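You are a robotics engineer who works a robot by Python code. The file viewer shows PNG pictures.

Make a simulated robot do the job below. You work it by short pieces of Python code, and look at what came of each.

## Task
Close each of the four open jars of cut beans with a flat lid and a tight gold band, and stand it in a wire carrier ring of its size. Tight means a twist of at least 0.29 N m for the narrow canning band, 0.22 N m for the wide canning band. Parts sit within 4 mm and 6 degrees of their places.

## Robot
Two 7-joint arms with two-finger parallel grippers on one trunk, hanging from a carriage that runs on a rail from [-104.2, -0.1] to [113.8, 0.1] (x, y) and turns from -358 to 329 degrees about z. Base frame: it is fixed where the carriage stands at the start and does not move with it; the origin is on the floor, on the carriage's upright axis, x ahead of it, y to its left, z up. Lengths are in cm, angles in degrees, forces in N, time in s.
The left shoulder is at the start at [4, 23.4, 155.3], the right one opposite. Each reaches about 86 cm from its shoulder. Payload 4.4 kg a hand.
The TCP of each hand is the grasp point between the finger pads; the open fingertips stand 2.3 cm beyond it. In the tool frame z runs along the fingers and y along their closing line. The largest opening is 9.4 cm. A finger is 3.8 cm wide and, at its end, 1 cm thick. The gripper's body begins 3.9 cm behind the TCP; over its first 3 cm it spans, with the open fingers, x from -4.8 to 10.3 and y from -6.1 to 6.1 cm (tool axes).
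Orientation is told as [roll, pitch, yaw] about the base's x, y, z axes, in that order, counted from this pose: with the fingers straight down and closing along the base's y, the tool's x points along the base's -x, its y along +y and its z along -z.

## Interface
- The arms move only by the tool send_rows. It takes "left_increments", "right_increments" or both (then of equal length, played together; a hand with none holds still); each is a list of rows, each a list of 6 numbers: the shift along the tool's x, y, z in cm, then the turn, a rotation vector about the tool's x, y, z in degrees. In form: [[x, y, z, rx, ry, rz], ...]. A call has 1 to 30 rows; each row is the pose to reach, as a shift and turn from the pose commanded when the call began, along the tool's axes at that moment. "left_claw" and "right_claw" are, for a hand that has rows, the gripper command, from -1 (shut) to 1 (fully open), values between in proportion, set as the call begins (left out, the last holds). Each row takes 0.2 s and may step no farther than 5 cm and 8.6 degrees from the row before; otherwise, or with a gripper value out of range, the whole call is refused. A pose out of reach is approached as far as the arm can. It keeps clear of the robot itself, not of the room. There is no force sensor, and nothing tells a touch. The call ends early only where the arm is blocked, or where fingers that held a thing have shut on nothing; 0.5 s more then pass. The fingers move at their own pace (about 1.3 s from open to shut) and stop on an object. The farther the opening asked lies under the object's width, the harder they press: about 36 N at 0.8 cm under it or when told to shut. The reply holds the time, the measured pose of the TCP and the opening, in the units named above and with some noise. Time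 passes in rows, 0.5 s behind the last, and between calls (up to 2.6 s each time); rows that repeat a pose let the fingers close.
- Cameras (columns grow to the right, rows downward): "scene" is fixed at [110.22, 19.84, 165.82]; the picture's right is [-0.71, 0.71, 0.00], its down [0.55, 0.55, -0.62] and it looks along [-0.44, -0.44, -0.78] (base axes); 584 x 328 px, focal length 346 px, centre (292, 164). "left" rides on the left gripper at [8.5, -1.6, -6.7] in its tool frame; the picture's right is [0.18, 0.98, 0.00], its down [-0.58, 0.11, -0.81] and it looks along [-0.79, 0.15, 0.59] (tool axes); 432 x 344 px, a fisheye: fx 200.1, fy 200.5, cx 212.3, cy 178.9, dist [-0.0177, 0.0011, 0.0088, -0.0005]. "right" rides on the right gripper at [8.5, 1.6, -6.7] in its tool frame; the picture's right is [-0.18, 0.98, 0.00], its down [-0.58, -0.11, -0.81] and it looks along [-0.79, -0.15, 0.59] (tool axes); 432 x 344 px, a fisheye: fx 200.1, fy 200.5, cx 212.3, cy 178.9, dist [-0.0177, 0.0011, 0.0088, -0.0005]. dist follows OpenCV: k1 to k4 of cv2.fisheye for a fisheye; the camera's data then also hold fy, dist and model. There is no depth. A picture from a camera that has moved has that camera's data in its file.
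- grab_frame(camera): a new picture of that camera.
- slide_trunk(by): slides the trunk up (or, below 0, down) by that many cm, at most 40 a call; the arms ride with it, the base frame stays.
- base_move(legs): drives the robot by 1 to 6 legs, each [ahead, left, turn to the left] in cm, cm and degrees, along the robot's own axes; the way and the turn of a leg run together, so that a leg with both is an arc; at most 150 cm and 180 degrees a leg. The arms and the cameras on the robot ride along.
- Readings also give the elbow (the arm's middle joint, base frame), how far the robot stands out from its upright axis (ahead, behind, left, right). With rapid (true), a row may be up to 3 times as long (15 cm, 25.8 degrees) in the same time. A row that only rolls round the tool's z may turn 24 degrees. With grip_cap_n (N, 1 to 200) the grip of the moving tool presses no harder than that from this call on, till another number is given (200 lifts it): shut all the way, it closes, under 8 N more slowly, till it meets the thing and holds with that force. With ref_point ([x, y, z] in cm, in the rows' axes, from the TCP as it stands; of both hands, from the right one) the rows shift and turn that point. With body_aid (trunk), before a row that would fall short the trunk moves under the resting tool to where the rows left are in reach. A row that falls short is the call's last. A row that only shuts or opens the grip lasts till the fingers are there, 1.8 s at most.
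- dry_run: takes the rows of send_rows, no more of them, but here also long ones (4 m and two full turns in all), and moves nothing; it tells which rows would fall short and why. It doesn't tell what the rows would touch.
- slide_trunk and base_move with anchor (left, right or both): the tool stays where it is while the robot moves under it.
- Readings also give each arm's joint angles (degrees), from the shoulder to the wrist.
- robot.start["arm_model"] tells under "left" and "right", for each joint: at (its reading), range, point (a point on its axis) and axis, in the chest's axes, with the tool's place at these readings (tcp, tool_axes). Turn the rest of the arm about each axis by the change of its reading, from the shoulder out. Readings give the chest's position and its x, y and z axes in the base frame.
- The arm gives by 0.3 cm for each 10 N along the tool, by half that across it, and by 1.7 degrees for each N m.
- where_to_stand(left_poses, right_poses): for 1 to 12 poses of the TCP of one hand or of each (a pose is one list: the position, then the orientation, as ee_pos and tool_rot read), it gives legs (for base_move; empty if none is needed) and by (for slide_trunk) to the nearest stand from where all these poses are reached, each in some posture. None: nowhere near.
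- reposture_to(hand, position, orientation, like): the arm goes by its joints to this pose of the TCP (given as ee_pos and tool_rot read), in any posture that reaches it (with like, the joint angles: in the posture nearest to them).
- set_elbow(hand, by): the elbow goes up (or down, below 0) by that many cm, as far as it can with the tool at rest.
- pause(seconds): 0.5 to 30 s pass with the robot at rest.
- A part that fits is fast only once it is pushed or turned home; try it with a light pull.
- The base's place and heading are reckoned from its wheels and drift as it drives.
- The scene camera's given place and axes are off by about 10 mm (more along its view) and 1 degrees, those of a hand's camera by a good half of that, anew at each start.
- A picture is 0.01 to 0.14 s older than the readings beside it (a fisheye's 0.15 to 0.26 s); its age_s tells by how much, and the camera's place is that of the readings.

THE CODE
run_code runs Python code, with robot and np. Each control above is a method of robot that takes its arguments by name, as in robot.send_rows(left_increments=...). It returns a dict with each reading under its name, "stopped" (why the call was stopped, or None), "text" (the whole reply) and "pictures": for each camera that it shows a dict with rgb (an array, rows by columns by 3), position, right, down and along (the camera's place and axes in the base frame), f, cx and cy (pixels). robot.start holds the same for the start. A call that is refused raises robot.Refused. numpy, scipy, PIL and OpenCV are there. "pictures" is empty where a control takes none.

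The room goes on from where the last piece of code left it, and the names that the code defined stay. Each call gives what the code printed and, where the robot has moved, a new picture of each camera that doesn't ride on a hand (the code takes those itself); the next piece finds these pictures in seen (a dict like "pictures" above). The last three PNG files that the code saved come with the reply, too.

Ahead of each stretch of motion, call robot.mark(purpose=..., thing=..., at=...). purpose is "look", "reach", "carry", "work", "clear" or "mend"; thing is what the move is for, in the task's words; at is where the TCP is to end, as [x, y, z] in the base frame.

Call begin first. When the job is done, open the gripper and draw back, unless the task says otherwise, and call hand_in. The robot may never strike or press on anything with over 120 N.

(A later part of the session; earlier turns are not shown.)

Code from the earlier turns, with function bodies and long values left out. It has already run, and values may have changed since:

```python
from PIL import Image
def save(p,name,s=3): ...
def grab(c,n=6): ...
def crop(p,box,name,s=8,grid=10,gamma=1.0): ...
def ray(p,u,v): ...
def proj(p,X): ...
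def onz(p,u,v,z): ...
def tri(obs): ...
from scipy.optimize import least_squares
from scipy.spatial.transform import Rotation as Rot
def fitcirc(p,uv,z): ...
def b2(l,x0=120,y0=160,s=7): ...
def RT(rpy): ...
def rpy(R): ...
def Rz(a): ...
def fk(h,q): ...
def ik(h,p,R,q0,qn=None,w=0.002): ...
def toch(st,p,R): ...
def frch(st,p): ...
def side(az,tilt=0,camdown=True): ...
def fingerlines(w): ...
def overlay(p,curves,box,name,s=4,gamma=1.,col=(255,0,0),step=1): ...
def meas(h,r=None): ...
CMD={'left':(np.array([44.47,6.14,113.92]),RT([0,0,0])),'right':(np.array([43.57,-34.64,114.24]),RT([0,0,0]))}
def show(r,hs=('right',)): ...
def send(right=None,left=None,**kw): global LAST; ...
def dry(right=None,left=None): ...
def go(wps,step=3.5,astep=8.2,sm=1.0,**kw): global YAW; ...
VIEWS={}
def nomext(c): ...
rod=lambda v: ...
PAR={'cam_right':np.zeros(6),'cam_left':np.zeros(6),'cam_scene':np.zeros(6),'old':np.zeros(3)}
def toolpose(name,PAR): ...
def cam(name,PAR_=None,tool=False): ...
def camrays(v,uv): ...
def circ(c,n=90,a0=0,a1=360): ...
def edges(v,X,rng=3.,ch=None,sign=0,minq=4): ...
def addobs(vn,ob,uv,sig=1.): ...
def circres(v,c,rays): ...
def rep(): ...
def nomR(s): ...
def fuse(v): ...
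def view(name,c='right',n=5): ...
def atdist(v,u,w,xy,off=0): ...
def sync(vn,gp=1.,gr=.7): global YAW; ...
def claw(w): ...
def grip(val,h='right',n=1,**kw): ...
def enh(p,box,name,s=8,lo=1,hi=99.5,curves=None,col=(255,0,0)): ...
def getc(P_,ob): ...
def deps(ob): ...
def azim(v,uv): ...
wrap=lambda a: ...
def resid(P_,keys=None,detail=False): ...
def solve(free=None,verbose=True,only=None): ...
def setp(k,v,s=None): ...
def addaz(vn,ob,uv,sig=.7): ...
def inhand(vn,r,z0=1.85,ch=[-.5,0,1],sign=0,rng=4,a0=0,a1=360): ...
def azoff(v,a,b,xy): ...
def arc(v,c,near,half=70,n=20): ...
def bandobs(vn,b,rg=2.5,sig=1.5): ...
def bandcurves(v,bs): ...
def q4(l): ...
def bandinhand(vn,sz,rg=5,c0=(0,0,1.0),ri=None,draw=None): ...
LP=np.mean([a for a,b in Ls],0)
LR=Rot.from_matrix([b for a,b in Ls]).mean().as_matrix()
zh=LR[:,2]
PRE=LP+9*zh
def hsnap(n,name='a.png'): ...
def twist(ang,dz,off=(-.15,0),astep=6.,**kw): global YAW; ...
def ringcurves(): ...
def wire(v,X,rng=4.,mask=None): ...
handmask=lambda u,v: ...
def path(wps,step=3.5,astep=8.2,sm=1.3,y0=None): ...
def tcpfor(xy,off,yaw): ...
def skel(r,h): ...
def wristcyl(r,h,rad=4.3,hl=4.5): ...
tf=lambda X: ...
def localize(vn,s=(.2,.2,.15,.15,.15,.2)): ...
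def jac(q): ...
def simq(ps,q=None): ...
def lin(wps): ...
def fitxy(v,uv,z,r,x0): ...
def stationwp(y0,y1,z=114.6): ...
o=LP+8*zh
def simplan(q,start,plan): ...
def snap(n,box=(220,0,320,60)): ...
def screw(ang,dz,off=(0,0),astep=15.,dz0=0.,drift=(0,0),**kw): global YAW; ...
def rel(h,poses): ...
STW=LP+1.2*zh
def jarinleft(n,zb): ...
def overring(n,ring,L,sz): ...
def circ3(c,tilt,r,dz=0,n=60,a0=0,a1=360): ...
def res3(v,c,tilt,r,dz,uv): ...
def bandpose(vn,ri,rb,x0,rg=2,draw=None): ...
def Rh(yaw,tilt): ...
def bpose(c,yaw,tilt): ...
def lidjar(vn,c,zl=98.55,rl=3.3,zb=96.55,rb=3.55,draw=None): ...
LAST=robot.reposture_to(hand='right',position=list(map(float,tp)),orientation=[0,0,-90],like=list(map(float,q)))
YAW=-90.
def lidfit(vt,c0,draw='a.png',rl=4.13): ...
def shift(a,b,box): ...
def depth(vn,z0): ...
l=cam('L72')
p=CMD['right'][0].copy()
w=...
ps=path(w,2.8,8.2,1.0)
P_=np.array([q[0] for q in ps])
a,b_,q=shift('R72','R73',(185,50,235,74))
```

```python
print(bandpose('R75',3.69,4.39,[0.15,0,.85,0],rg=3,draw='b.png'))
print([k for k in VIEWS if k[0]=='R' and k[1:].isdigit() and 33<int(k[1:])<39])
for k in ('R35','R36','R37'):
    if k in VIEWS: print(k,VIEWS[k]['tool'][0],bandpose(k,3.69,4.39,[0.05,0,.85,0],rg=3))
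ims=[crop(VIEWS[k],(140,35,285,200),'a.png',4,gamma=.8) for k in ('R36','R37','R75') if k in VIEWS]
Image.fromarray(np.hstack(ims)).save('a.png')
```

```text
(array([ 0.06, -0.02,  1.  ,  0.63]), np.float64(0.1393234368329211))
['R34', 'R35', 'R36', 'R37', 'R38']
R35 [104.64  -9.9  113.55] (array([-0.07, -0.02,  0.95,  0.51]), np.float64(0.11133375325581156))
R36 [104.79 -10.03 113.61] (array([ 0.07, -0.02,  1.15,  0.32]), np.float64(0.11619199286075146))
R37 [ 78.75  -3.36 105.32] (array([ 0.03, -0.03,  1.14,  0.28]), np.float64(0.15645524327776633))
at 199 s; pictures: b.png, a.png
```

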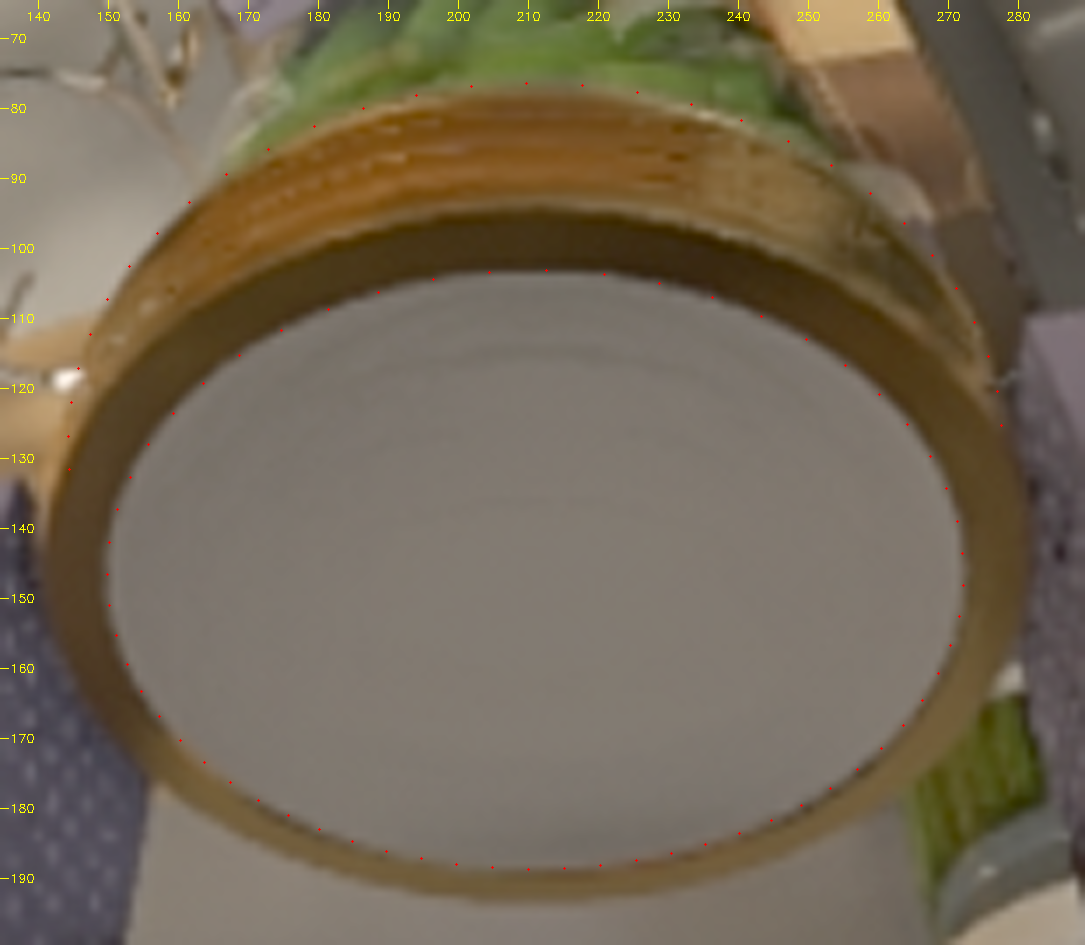

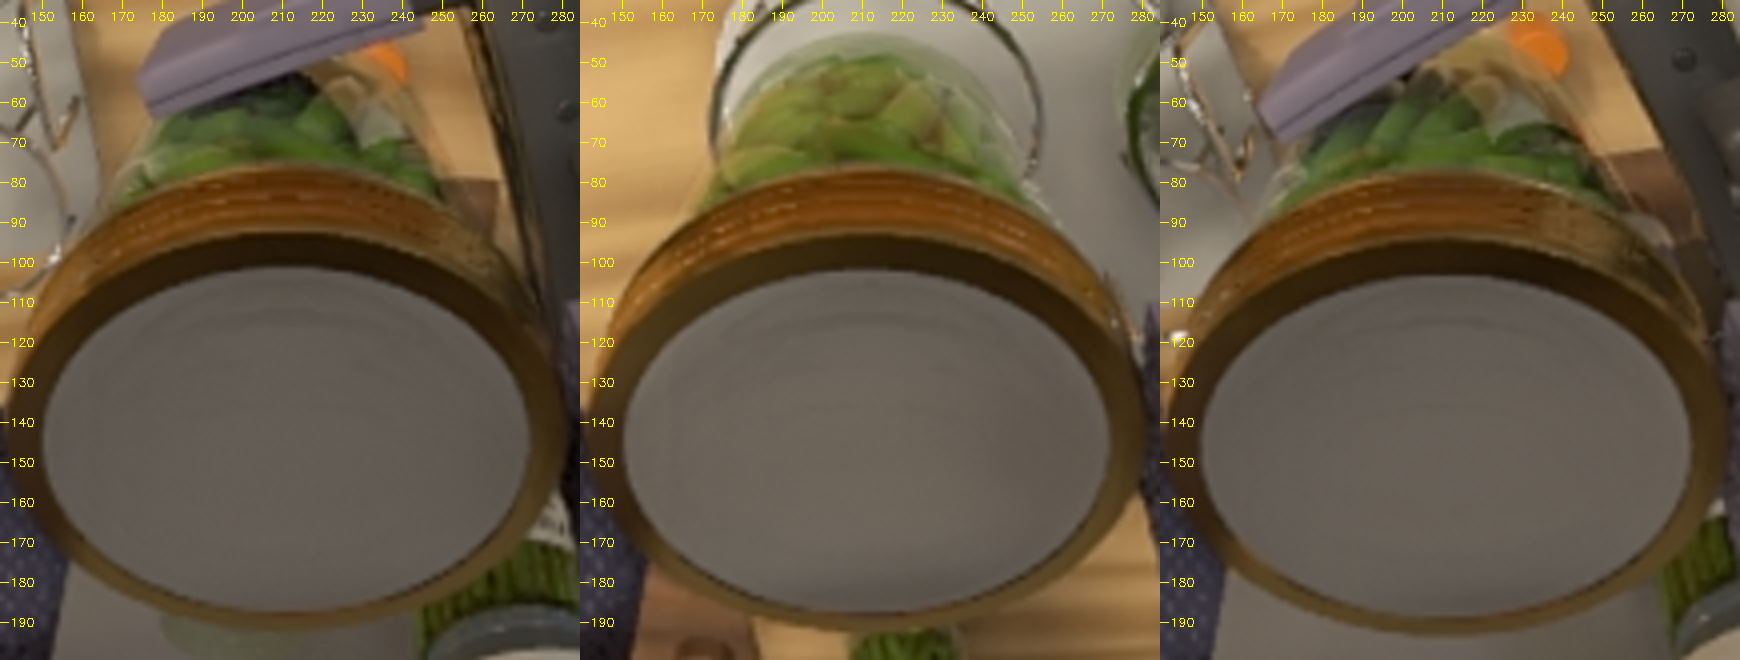

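```python
robot.mark(purpose='clear',thing='wide jar of cut beans',at=[float(x) for x in LP])
grip(1,'left',grip_cap_n=30)
r2=PAR['r2'];z=CMD['right'][0][2]
robot.mark(purpose='carry',thing='wide jar of cut beans',at=[float(r2[0]),float(r2[1]),99.15])
w=[(o[0],o[1],z,-93),(r2[0]+1,r2[1]+.35,110,-90),(r2[0],r2[1],107.5,-90),(r2[0],r2[1],105.3,-90)]
print(simq(path(w,2.8,8.2,1.0)))
go(w,step=2.6,sm=1.0)
view('R76');dxy=overring(76,'r2',13.16,'W');print(bandpose('R76',3.69,4.39,[0.05,0,1,0],rg=3))
print({k:PAR[k] for k in PAR if k.startswith('r')})
```

```text
left t 199.7 pos [105.92  -9.52 104.98] rot [-4.4, -89.5, -156.2] w 9.38 | err [-0.01 -0.    0.01] [ 0.07 -0.3  -0.16] | q [-35.4, 43.5, -35.6, 97.0, -21.7, 50.1, 21.3] elb [135.82, 9.81, 130.84] chestz 155.32
(array([  32.,   13., -104.,  113.,   28.,  -92.,  106.]), array([ 58.7, -22.6, 123.2]), np.float64(-23.5))
right t 202.0 pos [ 90.23 -14.94 105.5 ] rot [0.1, 0.2, -89.9] w 8.87 | err [-0.2   0.02  0.2 ] [ 0.2 -0.1  0.1] | q [32.0, 13.0, -104.4, 113.1, 27.9, -91.7, 106.3] elb [58.92, -22.71, 123.35] chestz 155.3
ring 23 [ 90.44 -14.95] tcp [ 90.28 -14.88 105.55]
jar bottom 13 [ 90.29 -15.04] ring-jar [0.15 0.09]
(array([ 0.06, -0.02,  1.01,  0.61]), np.float64(0.12108784542570024))
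{'r1': array([ 78.81, -15.01]), 'r2': array([ 90.43, -14.96]), 'r3': array([78.72, -3.37]), 'r4': array([90.4 , -3.24]), 'rN:t': array([90.95,  4.31]), 'rW:t': array([90.9 ,  4.61]), 'rN:b': array([85.93,  4.4 ]), 'rW:b': array([85.93,  4.67])}
at 202 s; pictures: scene, a.png, b.png
```

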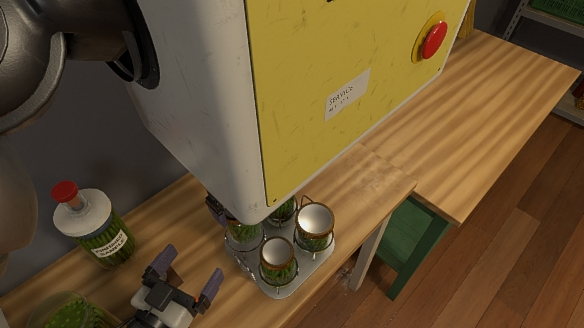

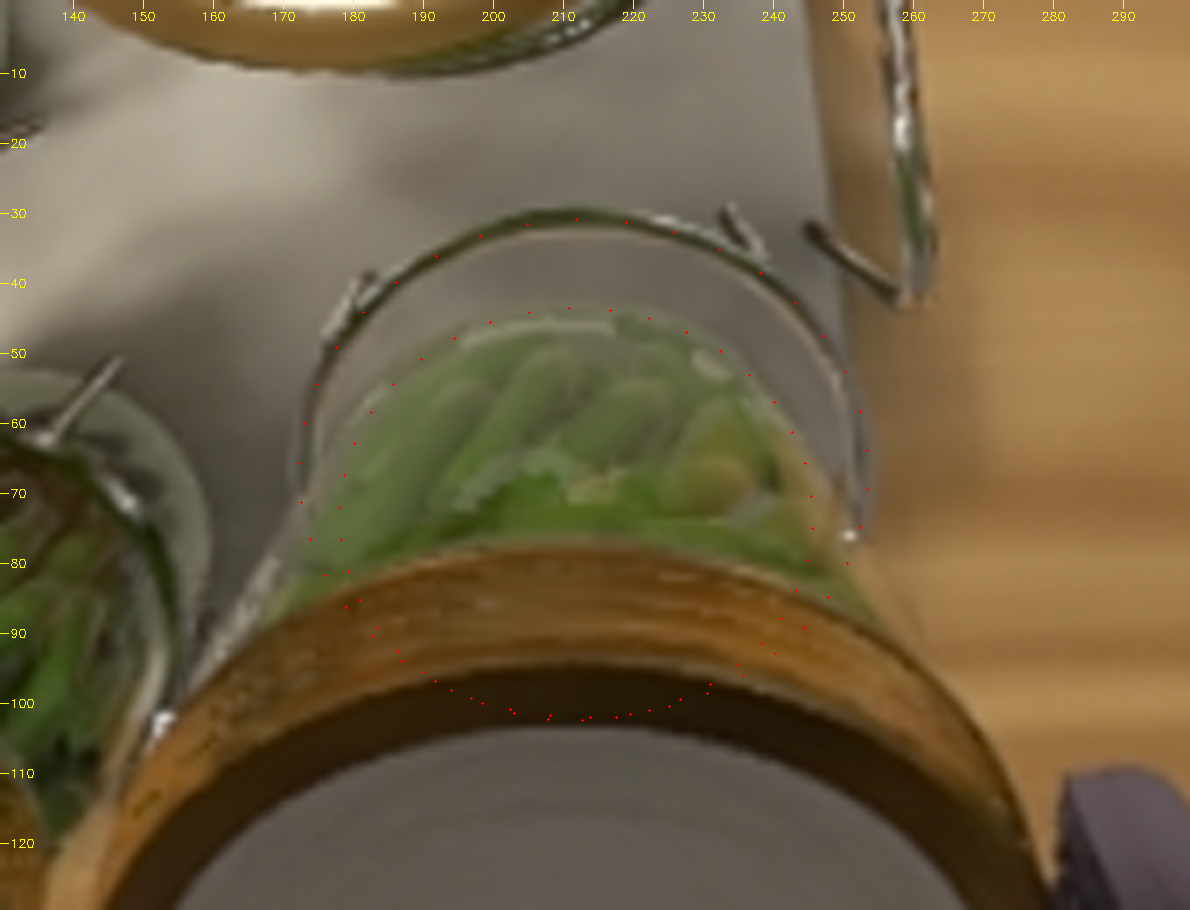

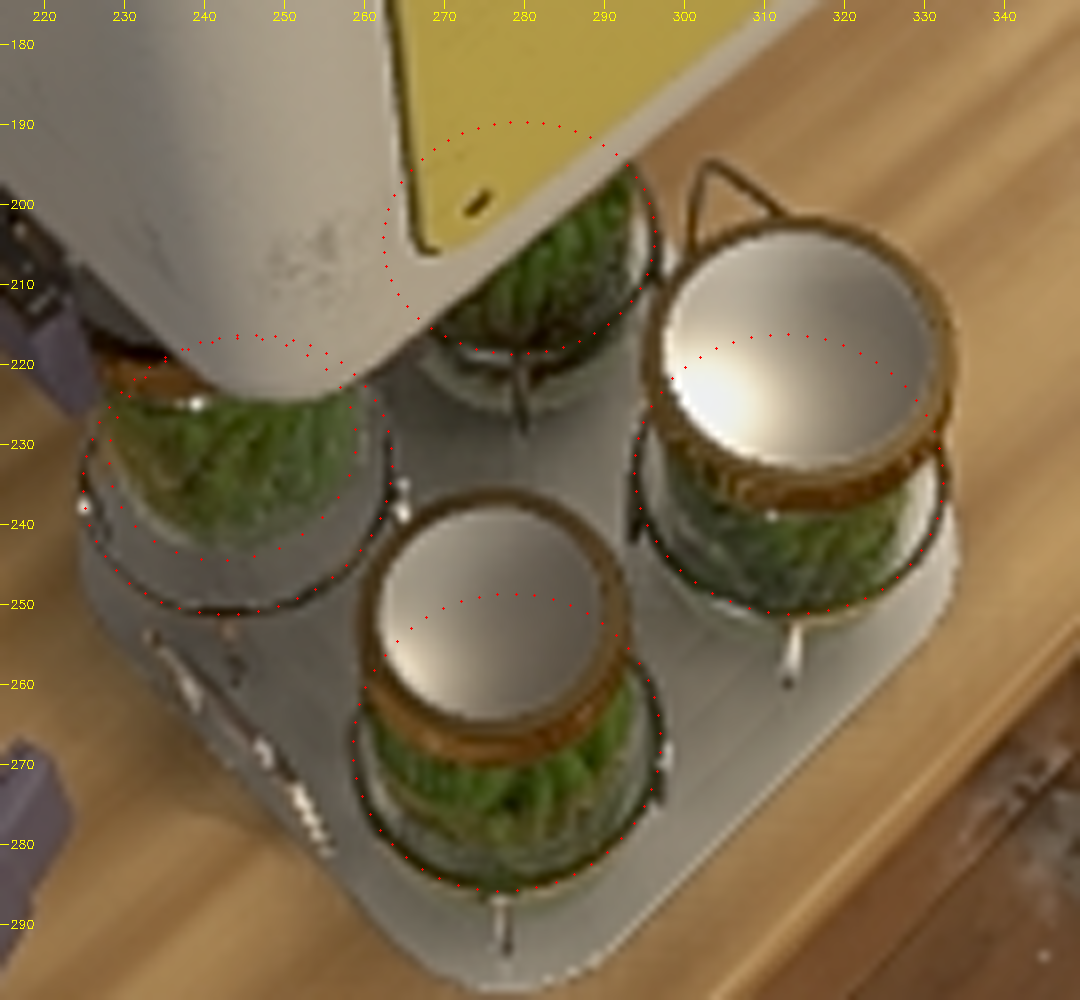

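```python
sync('R76',1,.5);p=CMD['right'][0].copy()
go([(p[0]+dxy[0],p[1]+dxy[1]-.02,104.6,YAW),(p[0]+dxy[0],p[1]+dxy[1]-.02,98.88,YAW)],step=1.2,sm=1.2)
view('R77');view('R77');view('S77','scene')
p,R=VIEWS['R77']['tool'];print('fused',p,'err',p-CMD['right'][0],Rot.from_matrix(R@CMD['right'][1].T).as_rotvec(degrees=True))
print(bandpose('R77',3.69,4.39,[0.05,0,1,0],rg=3),bandpose('R39',3.69,4.39,[0.05,0,1.1,0],rg=3))
def ringtool(vn,ring):
    v=cam(vn);c=getc(PAR,ring+':t');uv=wire(v,arc(v,c,True,60,30),4);ry=camrays(v,uv)
    r=least_squares(lambda q:circres(v,np.r_[q,c[3]],ry),c[:3],loss='cauchy');return fitxy(v,uv,c[2],c[3],c),r.x
print(ringtool('R77','r2'),ringtool('R39','r3'),VIEWS['R39']['tool'][0])
ims=[crop(VIEWS[k],(130,20,295,130),'a.png',5,gamma=.8) for k in ('R39','R77')]
Image.fromarray(np.hstack(ims)).save('a.png')
overlay(cam('S77'),ringcurves(),(215,175,350,300),'b.png',8,gamma=.8)
```

```text
sync R76 [-0.15  0.08  0.25] [ 0.16 -0.06  0.11]
right t 203.8 pos [ 90.68 -15.12  99.32] rot [0.0, 0.1, -89.9] w 8.87 | err [ 0.25 -0.32  0.44] [0.1  0.   0.04] | q [29.5, 12.0, -106.2, 102.0, 25.3, -82.6, 103.5] elb [59.28, -21.0, 122.42] chestz 155.29
fused [ 90.68 -15.02  99.3 ] err [ 0.26 -0.22  0.42] [ 0.05 -0.05  0.03]
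(array([ 0.05, -0.02,  1.01,  0.43]), np.float64(0.12477554082580011)) (array([ 0.02, -0.04,  1.08,  0.26]), np.float64(0.10435010362704208))
(array([ 90.55, -15.1 ]), array([ 90.55, -15.16,  90.64])) (array([78.93, -3.39]), array([78.93, -3.43, 90.74])) [79.06 -3.32 99.21]
at 204 s; pictures: scene, a.png, b.png
```

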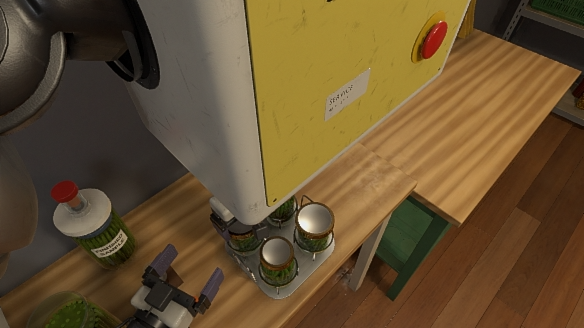

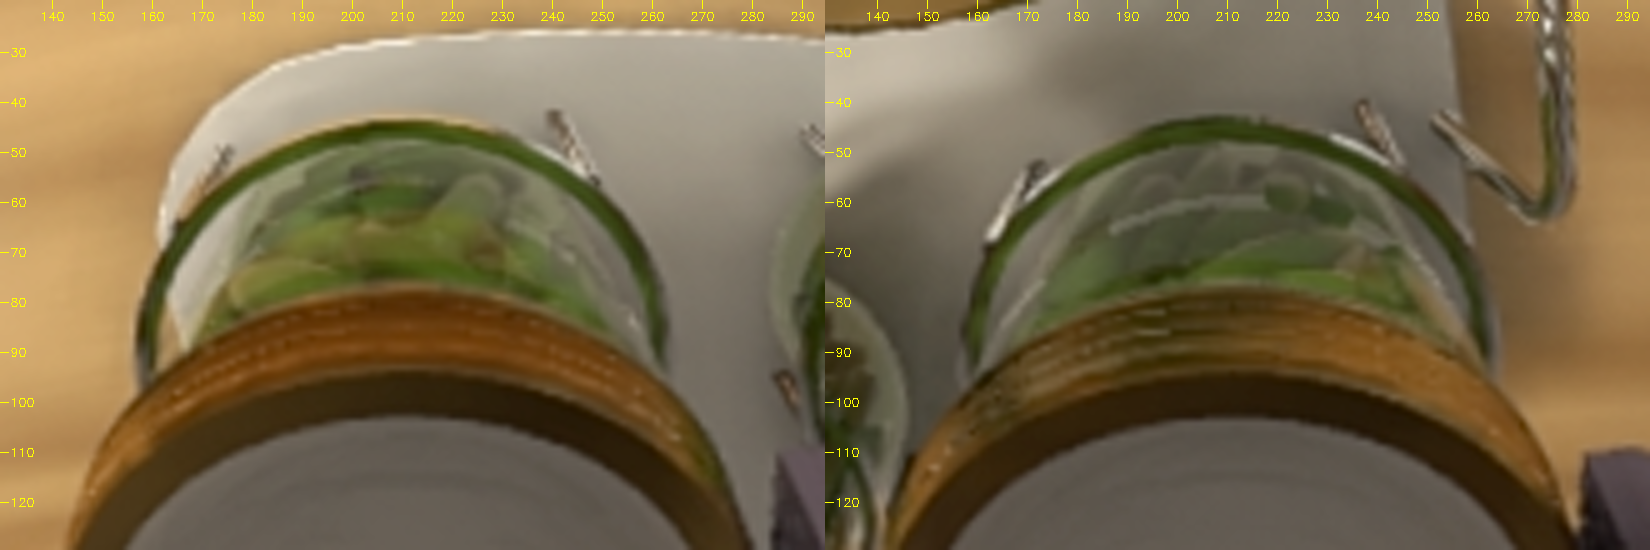

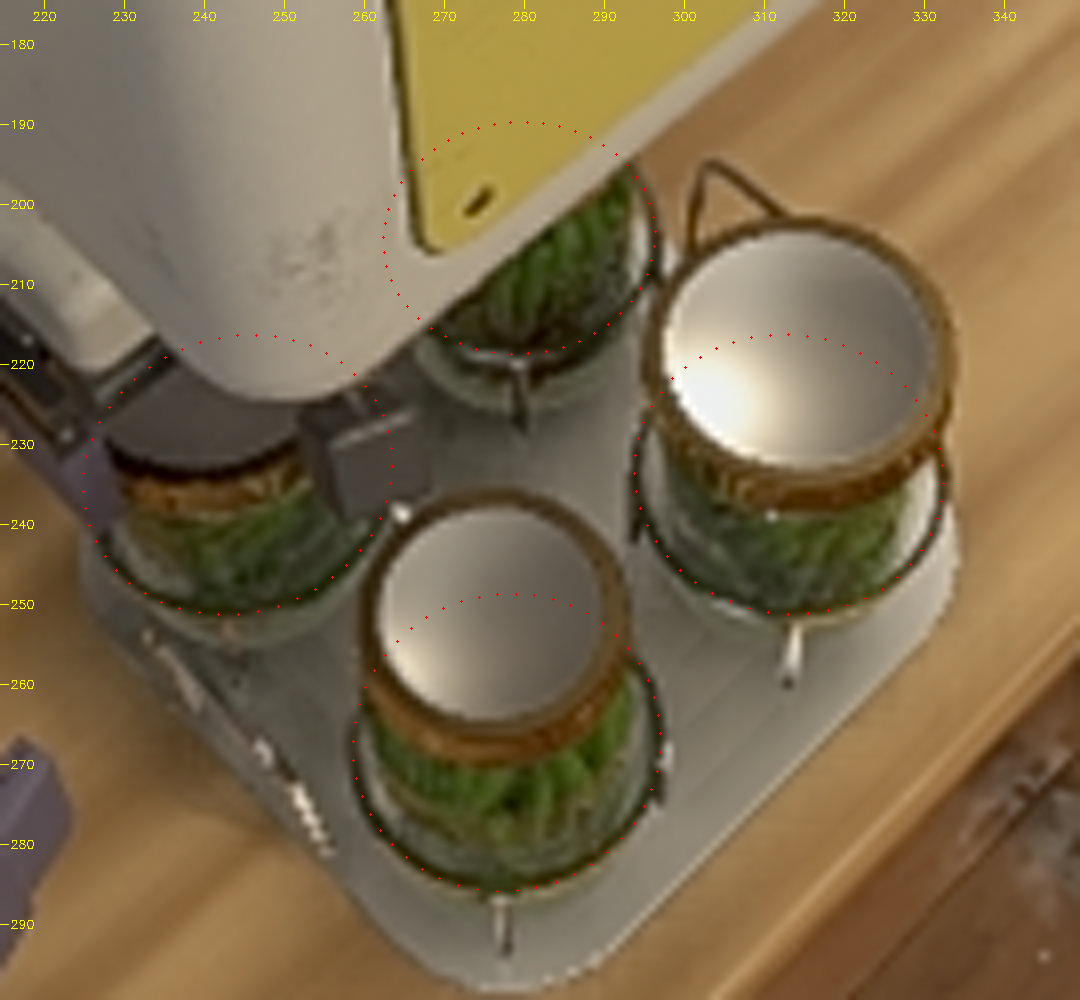

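```python
p=CMD['right'][0].copy()
robot.mark(purpose='clear',thing='wide jar of cut beans',at=[84.6,-15.0,114.0])
grip(1)
view('R78');view('R78')
p,R=VIEWS['R78']['tool'];print('fused',p,'err',p-CMD['right'][0])
b,e=bandpose('R78',3.69,4.39,[0.05,0,.8,0],rg=4);print(b,p+R@b[:3],ringtool('R78','r2'))
crop(VIEWS['R78'],(110,0,320,205),'a.png',5,gamma=.8)
p=CMD['right'][0].copy()
w=[(p[0],p[1],104.5,YAW),(84.6,-15,114,-90)]
psR=path(w,2.8,8.2,1.0);print(len(psR),simq(psR))
n=len(psR);s=np.linspace(0,1,n+1)[1:];s=3*s**2-2*s**3
psL=[(CMD['left'][0]+f*(-4*zh+np.array([0,0,6.])),CMD['left'][1]) for f in s]
print(dry(right=psR,left=psL))
```

```text
right t 204.8 pos [ 90.48 -15.02  98.85] rot [0.0, 0.1, -89.9] w 9.38 | err [ 0.05 -0.22 -0.03] [0.1  0.   0.04] | q [29.3, 12.0, -106.3, 101.3, 25.1, -82.0, 103.3] elb [59.17, -21.07, 122.46] chestz 155.25
fused [ 90.52 -15.    98.85] err [ 0.09 -0.2  -0.03]
[0.16 0.01 0.58 0.43] [ 90.53 -14.85  98.28] (array([ 90.42, -14.98]), array([ 90.42, -15.03,  90.71]))
8 (array([  36.,   21., -102.,  133.,   32., -102.,  110.]), array([ 53.6, -24.5, 125.7]), np.float64(-24.5))
every row is in reach
at 205 s; pictures: scene, a.png
```

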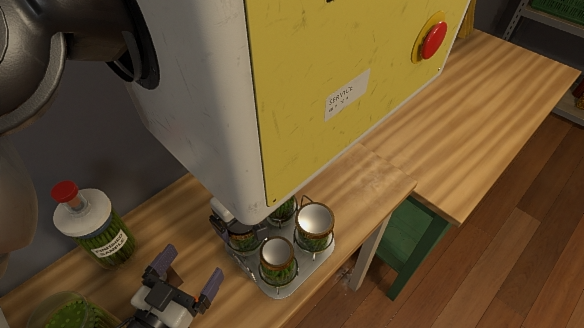

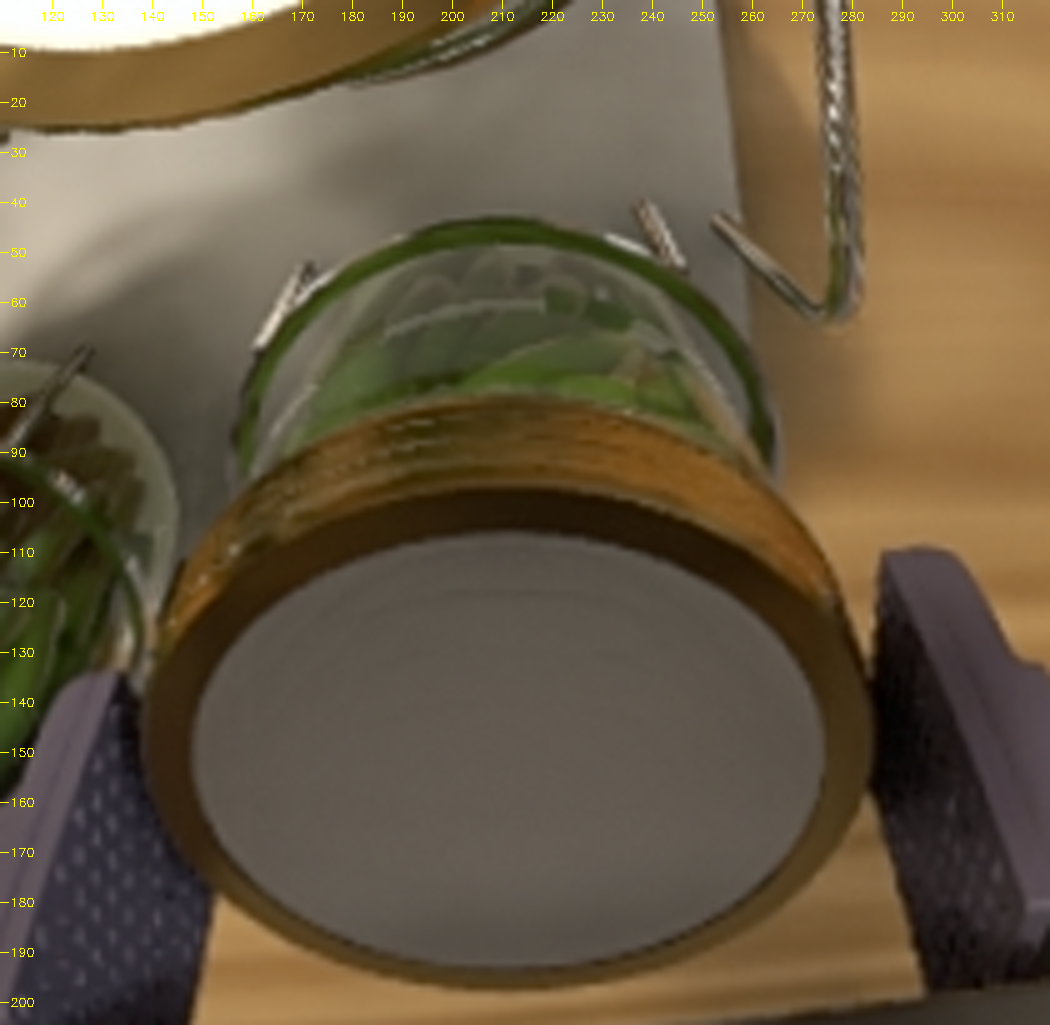

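```python
m=robot.start['arm_model']['right']
try:
    J=m['joints'];print([np.round(np.linalg.norm(np.array(j['point'])-np.array(m['tcp'])),1) for j in J])
except Exception as e: print(m)
p=CMD['right'][0].copy()
w=[(p[0],p[1],104.5,YAW),(85,-4,110,-90)]
psR=path(w,2.8,8.2,1.0);print(len(psR),simq(psR));print(dry(right=psR));print(np.array([q[0] for q in psR]))
```

```text
{'at': [8.56, 22.41, -1.98, 104.25, 24.14, -110.9, 7.68], 'range': [[-66.0, 170.0], [-23.0, 147.0], [-147.0, 147.0], [2.0, 144.0], [-164.0, 164.0], [-115.0, 115.0], [-172.0, 172.0]], 'point': [[4.0, -16.14, 0.0], [4.0, -23.43, 0.0], [5.55, -27.72, -10.27], [12.25, -37.61, -33.81], [23.07, -37.45, -32.76], [43.57, -34.68, -24.87], [43.57, -34.68, -30.37]], 'axis': [[0.0, -1.0, 0.0], [-0.9889, 0.0, -0.1488], [0.1376, -0.3813, -0.9142], [-0.0226, -0.9239, 0.3819], [0.9259, 0.1247, 0.3566], [0.1336, -0.991, -0.0002], [-0.0002, 0.0001, -1.0]], 'slides': [False, False, False, False, False, False, False], 'tcp': [43.56, -34.68, -41.07], 'tool_axes': [[-1.0, 0.0002, 0.0002], [0.0002, 1.0, 0.0001], [-0.0002, 0.0001, -1.0]]}
9 (array([  25.,   17., -114.,  130.,   16., -104.,  117.]), array([ 55.8, -17.9, 121.5]), np.float64(-22.2))
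every row is in reach
[[ 90.43 -14.8  100.15]
 [ 90.42 -14.79 102.6 ]
 [ 90.06 -14.08 104.66]
 [ 89.1  -12.16 105.84]
 [ 88.05 -10.07 106.91]
 [ 87.    -7.99 107.97]
 [ 85.95  -5.9  109.03]
 [ 85.15  -4.3  109.85]
 [ 85.    -4.   110.  ]]
at 205 s; pictures: scene
```

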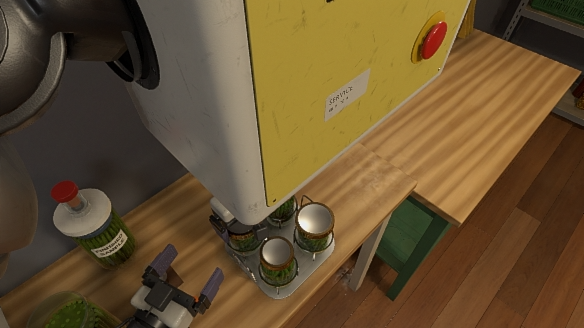

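```python
p=CMD['right'][0].copy()
robot.mark(purpose='clear',thing='wide jar of cut beans',at=[84.5,-2.0,112.0])
go([(p[0],p[1],104.5,YAW),(84.5,-2,112,-90)],step=2.8,sm=1.0)
view('R79');view('R79','right',10);view('S79','scene');view('L79','left')
v=cam('R79');cur=[]
for ring,sz in (('r1','N'),('r2','W'),('r3','W'),('r4','N')):
    ri=PAR['b'+sz+':i'][1];c=np.r_[PAR[ring],98.25 if sz=='W' else 98.7,ri]
    for g in (5,2):
        uv=edges(v,circ(c,60),g,ch=(-1,0,1.6),sign=-1,minq=1.5);ry=camrays(v,uv)
        r=least_squares(lambda q:circres(v,np.r_[q,ri],ry),c[:3],loss='cauchy',f_scale=.4);c[:3]=r.x
    print(ring,c,'off',c[:2]-PAR[ring],len(uv),np.median(abs(r.fun)));cur.append(circ(c,40))
overlay(v,cur+ringcurves(),(70,0,360,200),'a.png',4,gamma=.8)
overlay(cam('S79'),ringcurves(),(215,175,350,300),'b.png',8,gamma=.8)
crop(VIEWS['L79'],(0,0,432,344),'l.png',2,gamma=.7)
print(LAST['left_gripper_width'],LAST['right_gripper_width'])
```

```text
right t 207.2 pos [ 84.56  -2.24 111.96] rot [0.2, 0.1, -89.9] w 9.38 | err [ 0.06 -0.24 -0.04] [ 0.1 -0.2  0.1] | q [23.4, 16.4, -114.9, 133.0, 15.3, -107.8, 118.9] elb [56.2, -17.21, 120.98] chestz 155.26
r1 [ 79.1  -14.46  99.28   2.85] off [0.29 0.54] 60 0.10012482716872206
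r2 [ 90.44 -14.76  98.27   3.69] off [0.02 0.2 ] 52 0.10027644765973603
r3 [78.85 -3.29 98.28  3.69] off [0.13 0.08] 60 0.07240629098848084
r4 [90.38 -3.24 99.14  2.85] off [-0.02  0.01] 60 0.0786766990273928
9.38 9.38
at 207 s; pictures: scene, a.png, b.png, l.png
```

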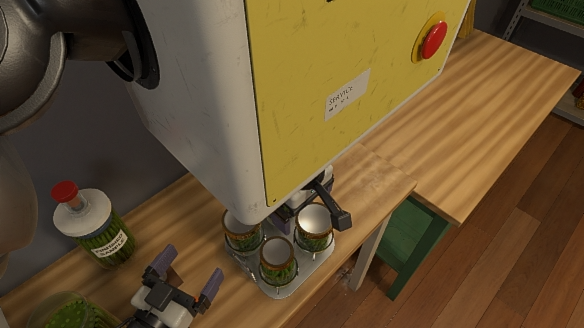

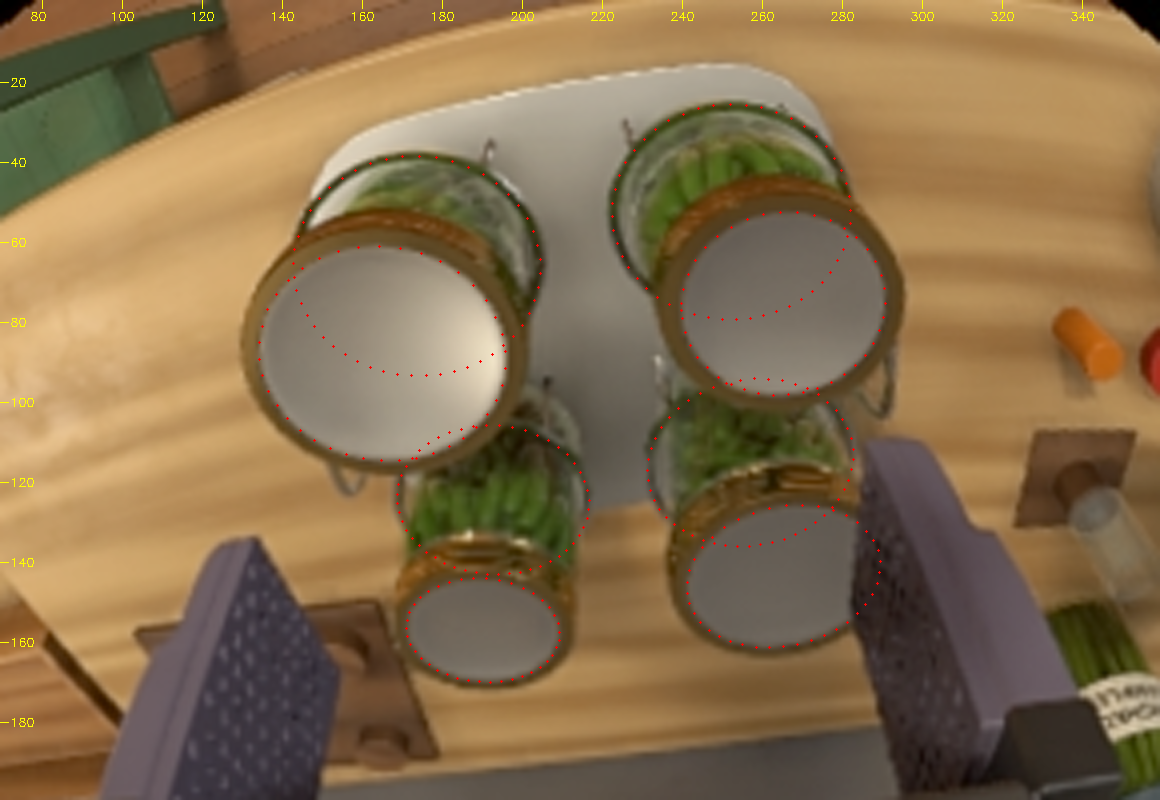

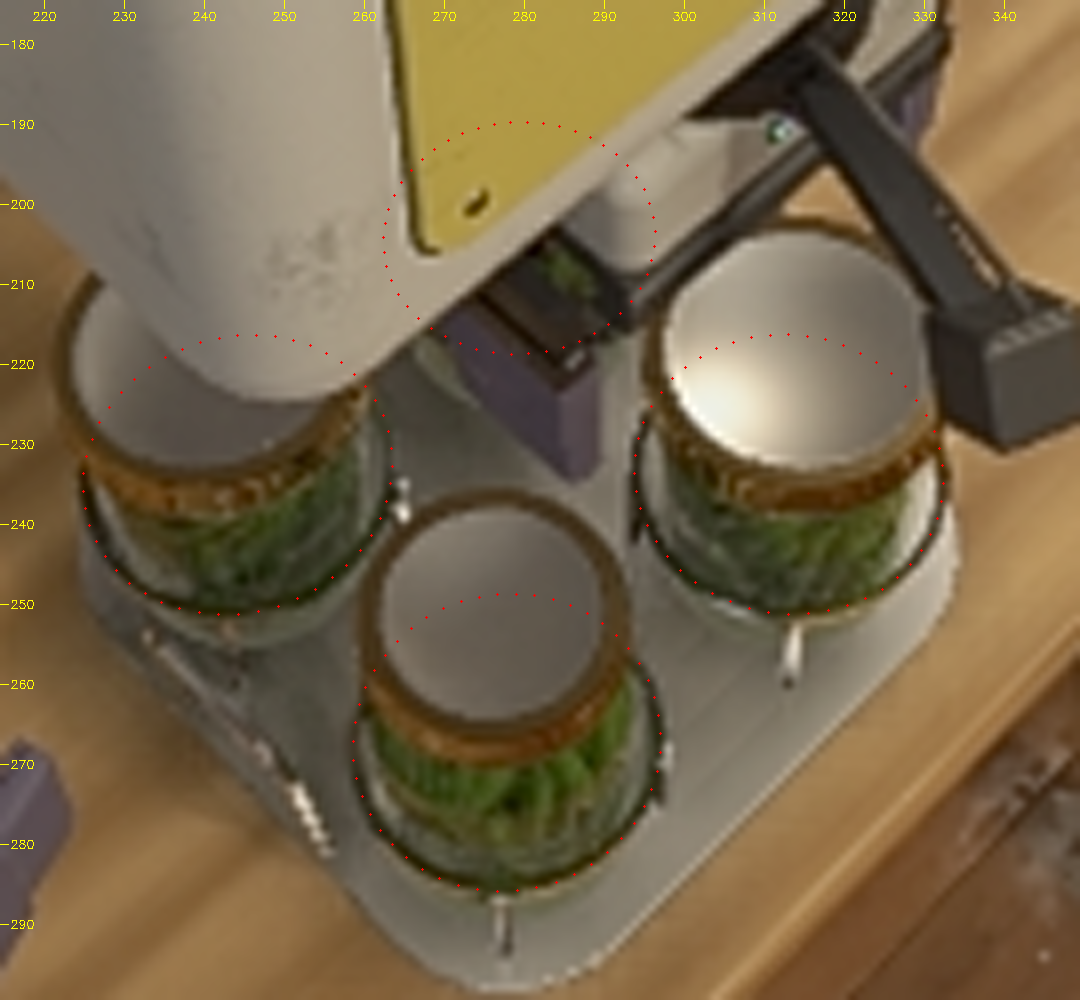

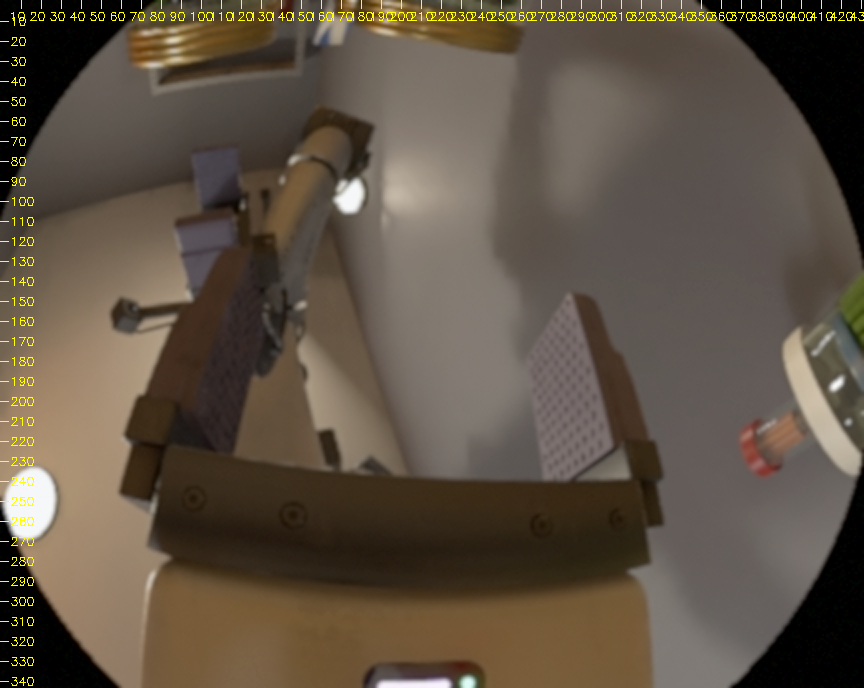

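```python
print([k for k in VIEWS if k[0]=='R'][-24:])
print({k:PAR[k] for k in PAR if k.startswith(('N:','bN'))})
ims=[]
for vn in ('R60','R76','R78','R79'):
    v=cam(vn);ri=PAR['bN:i'][1];c=np.r_[PAR['r1']+[.1,.1],99.1,ri];rc=getc(PAR,'r1:t')
    U=np.r_[proj(v,circ(np.r_[c[:3],3.8],30)),proj(v,circ(rc,30)),proj(v,circ(np.r_[rc[:2],86,4.3],30))]
    cx,cy=(U.min(0)+U.max(0))/2;h=int(max(U.max(0)-U.min(0))/2+6)
    box=(max(0,int(cx-h)),max(0,int(cy-h)),int(cx+h),int(cy+h));print(vn,box)
    overlay(v,[circ(np.r_[rc[:2],c[2:]],40),circ(rc,40),circ(np.r_[rc[:2],86.15,PAR['N:b'][1]],30)],box,'t.png',max(3,int(800/(2*h))),gamma=.7)
    ims.append(np.array(Image.open('t.png').convert('RGB').resize((800,800))))
Image.fromarray(np.hstack(ims[:2])).save('a.png');Image.fromarray(np.hstack(ims[2:])).save('b.png')
import os;os.remove('t.png')
```

```text
['R56', 'R57', 'R58', 'R59', 'R60', 'R61', 'R62', 'R63', 'R64', 'R65', 'R66', 'R67', 'R68', 'R69', 'R70', 'R71', 'R72', 'R73', 'R74', 'R75', 'R76', 'R77', 'R78', 'R79']
{'N:o': array([98.4 ,  3.16]), 'N:i': array([98.34,  2.88]), 'N:b': array([85.99,  3.79]), 'bN1': array([ 51.39, -14.71]), 'bN2': array([64.7 , -0.87]), 'bN:t': array([87.3 ,  3.49]), 'bN:i': array([87.43,  2.85]), 'bN:b': array([85.88,  3.53])}
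R60 (123, 29, 295, 201)
R76 (53, 43, 173, 163)
R78 (11, 61, 167, 217)
R79 (143, 86, 237, 180)
at 207 s; pictures: a.png, b.png
```

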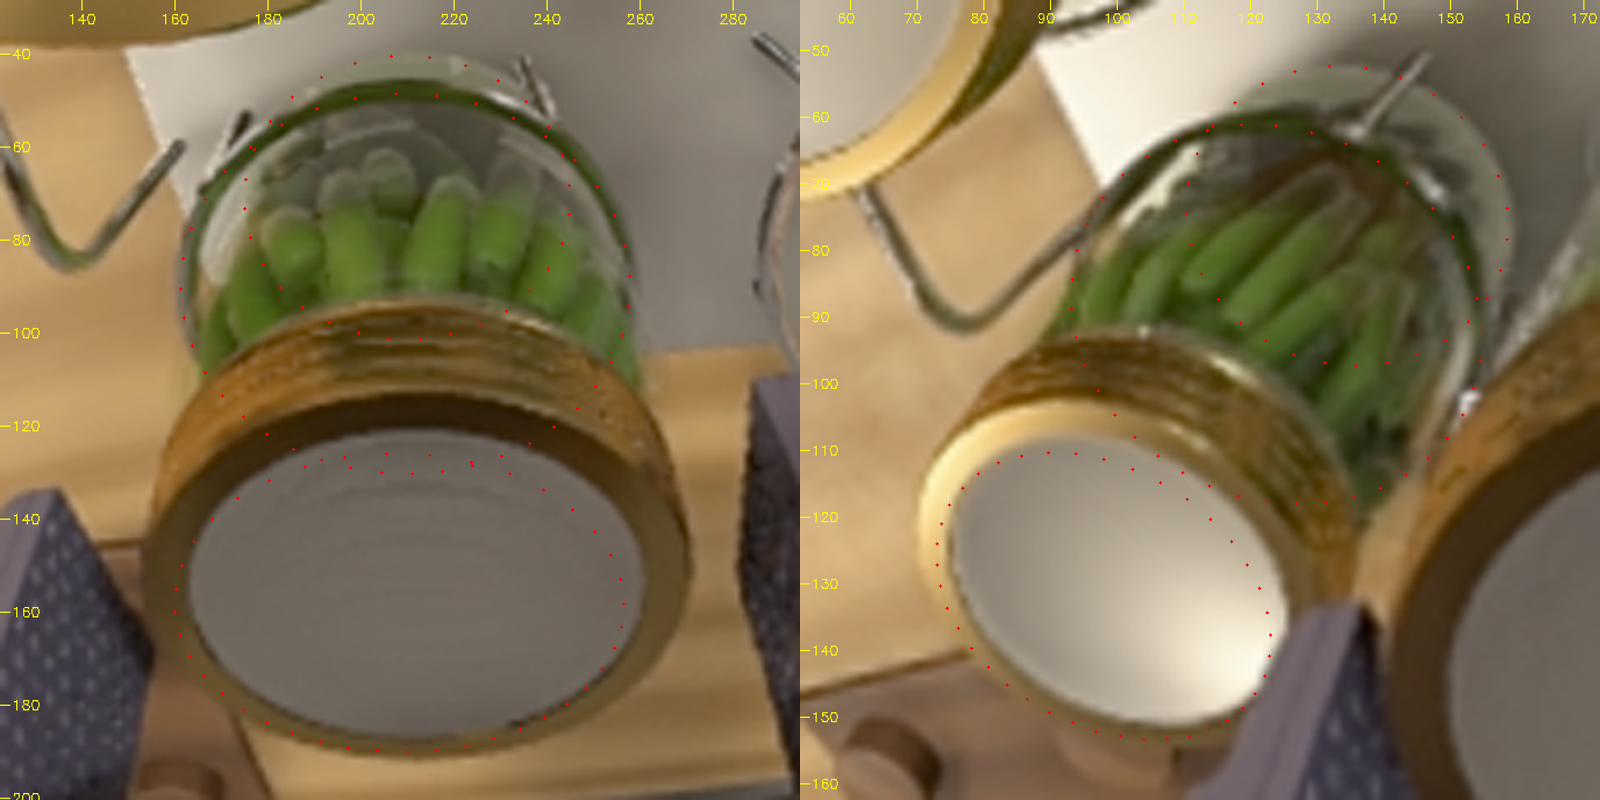

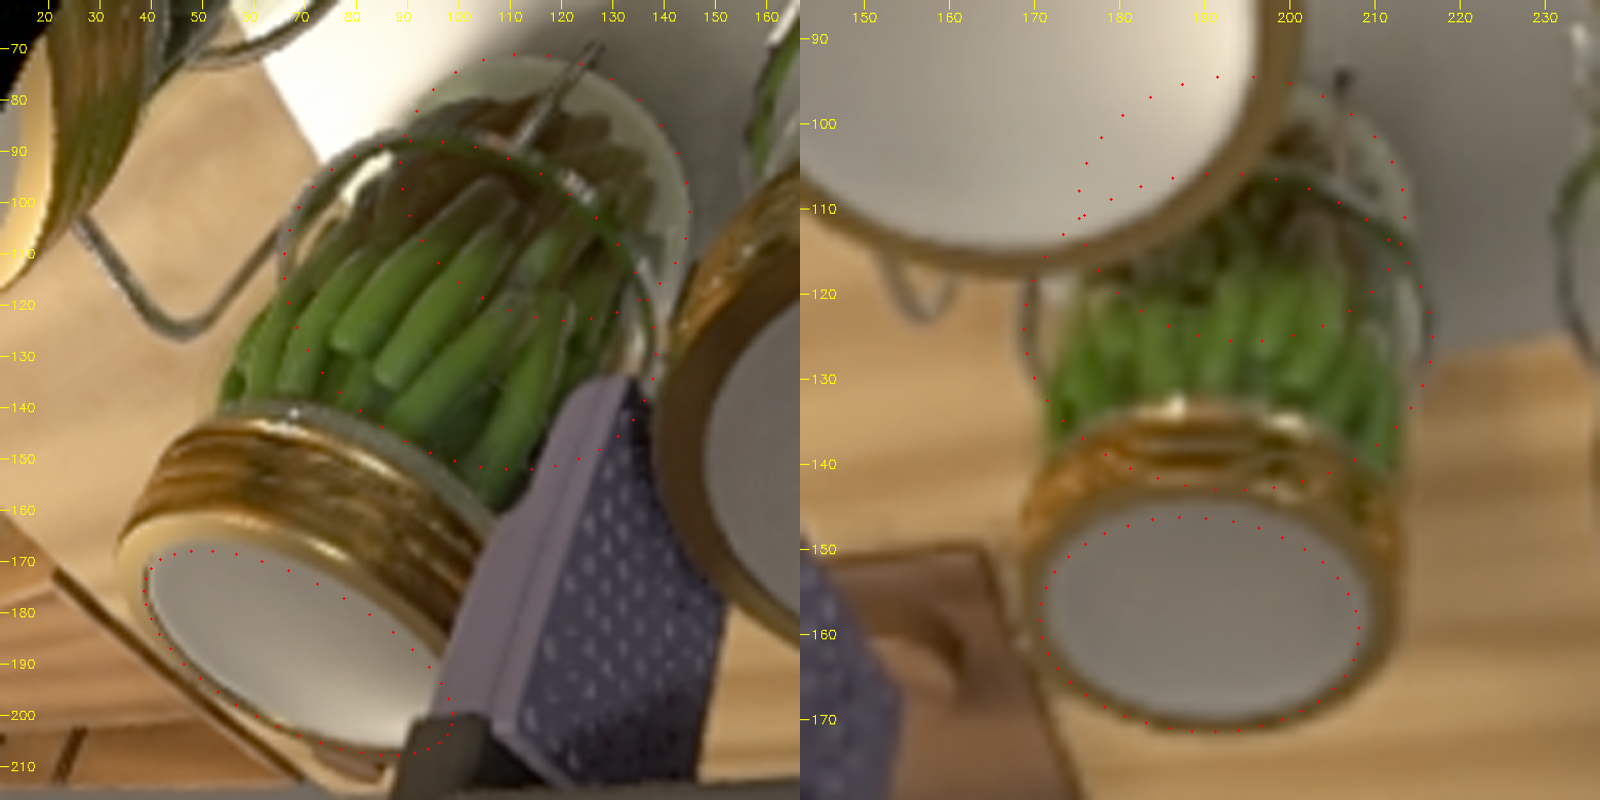

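```python
def fit5(vn,ring,sz,x0=None,mask=None):
    v=cam(vn);ri=PAR['b'+sz+':i'][1];x=np.r_[PAR[ring]+[.1,.15],98.27 if sz=='W' else 99.15,0,0] if x0 is None else np.array(x0,float)
    for g in (6,3,1.5):
        uv=edges(v,circ3(x[:3],x[3:],ri,0,90),g,ch=(-1,0,1.6),sign=-1,minq=1.5)
        if mask is not None: uv=uv[mask(uv)]
        r=least_squares(lambda q:res3(v,q[:3],q[3:],ri,0,uv),x,loss='cauchy',f_scale=.4,x_scale=[1,1,1,10,10]);x=r.x
    print(vn,ring,'off',np.round(x[:2]-PAR[ring],2),'z',round(x[2],2),'tilt',np.round(x[3:],1),len(uv),round(np.median(abs(r.fun)),2));return x
for ring,sz in (('r1','N'),('r2','W'),('r3','W'),('r4','N')): fit5('R79',ring,sz,mask=(lambda u:u[:,0]<280) if ring=='r2' else None)
fit5('R60','r1','N');fit5('R59','r1','N',x0=[79,-14.8,99.45,0,0]);fit5('R76','r1','N',mask=lambda u:u[:,0]<121);fit5('R78','r1','N',mask=lambda u:u[:,0]<92)
fit5('R22','r4','N');fit5('R21','r4','N',x0=[90.5,-3.2,99.45,0,0])
print([(k,np.round(VIEWS[k]['tool'][0],1).tolist(),round(np.degrees(np.arctan2(-VIEWS[k]['tool'][1][1,0],-VIEWS[k]['tool'][1][0,0])))) for k in VIEWS if k[0]=='R' and k[1:].isdigit() and (14<=int(k[1:])<=24 or 50<=int(k[1:])<=62)])
ims=[crop(VIEWS[k],(140,30,285,200),'a.png',5,gamma=.7) for k in ('R22','R60')]
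Image.fromarray(np.hstack(ims)).save('a.png')
ims=[crop(VIEWS[k],(140,30,285,200),'b.png',3,gamma=.7) for k in ('R52','R53','R54','R55','R56','R57','R58','R59')]
Image.fromarray(np.vstack([np.hstack(ims[:4]),np.hstack(ims[4:])])).save('b.png')
```

```text
R79 r1 off [0.29 0.54] z 99.27 tilt [-0.1 -0.3] 90 0.1
R79 r2 off [0.02 0.18] z 98.25 tilt [-0.2  0.2] 63 0.1
R79 r3 off [0.11 0.06] z 98.22 tilt [-0.1  0.6] 90 0.09
R79 r4 off [-0.03  0.02] z 99.17 tilt [0.3 0.4] 90 0.1
R60 r1 off [0.27 0.22] z 99.02 tilt [0.4 0.1] 90 0.1
R59 r1 off [0.23 0.25] z 99.13 tilt [ 0.2 -0. ] 90 0.1
R76 r1 off [ 0.01 -0.08] z 98.62 tilt [-1.   0.8] 73 0.11
R78 r1 off [0.03 0.05] z 98.95 tilt [-0.2  0.2] 69 0.1
R22 r4 off [ 0.12 -0.19] z 99.16 tilt [0.4 0.2] 90 0.1
R21 r4 off [ 0.22 -0.05] z 99.14 tilt [0.5 0.3] 90 0.1
[('R14', [93.2, -27.3, 99.6], -135), ('R15', [93.3, -27.3, 100.5], -135), ('R16', [104.9, -10.0, 114.4], 15), ('R17', [104.8, -9.9, 114.3], 15), ('R18', [104.9, -9.9, 114.5], -34), ('R19', [105.0, -9.8, 114.5], -53), ('R20', [90.3, -3.2, 106.3], -60), ('R21', [90.6, -3.2, 100.2], -60), ('R22', [90.5, -3.4, 99.9], -60), ('R23', [64.1, -37.3, 92.0], -90), ('R24', [64.5, -37.6, 90.5], -90), ('R50', [77.5, -38.1, 100.2], 3), ('R51', [77.4, -38.0, 100.1], 24), ('R52', [77.4, -38.0, 99.9], 24), ('R53', [77.3, -38.2, 99.5], 172), ('R54', [77.5, -38.0, 100.9], 172), ('R55', [105.0, -9.6, 113.6], 10), ('R56', [105.0, -9.7, 113.6], 10), ('R57', [105.0, -9.9, 113.5], -90), ('R58', [78.9, -15.0, 106.1], -90), ('R59', [79.1, -14.8, 99.9], -90), ('R60', [79.0, -14.9, 99.6], -90), ('R61', [53.4, -36.5, 92.2], -90), ('R62', [53.5, -36.7, 90.3], -90)]
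at 207 s; pictures: a.png, b.png
```

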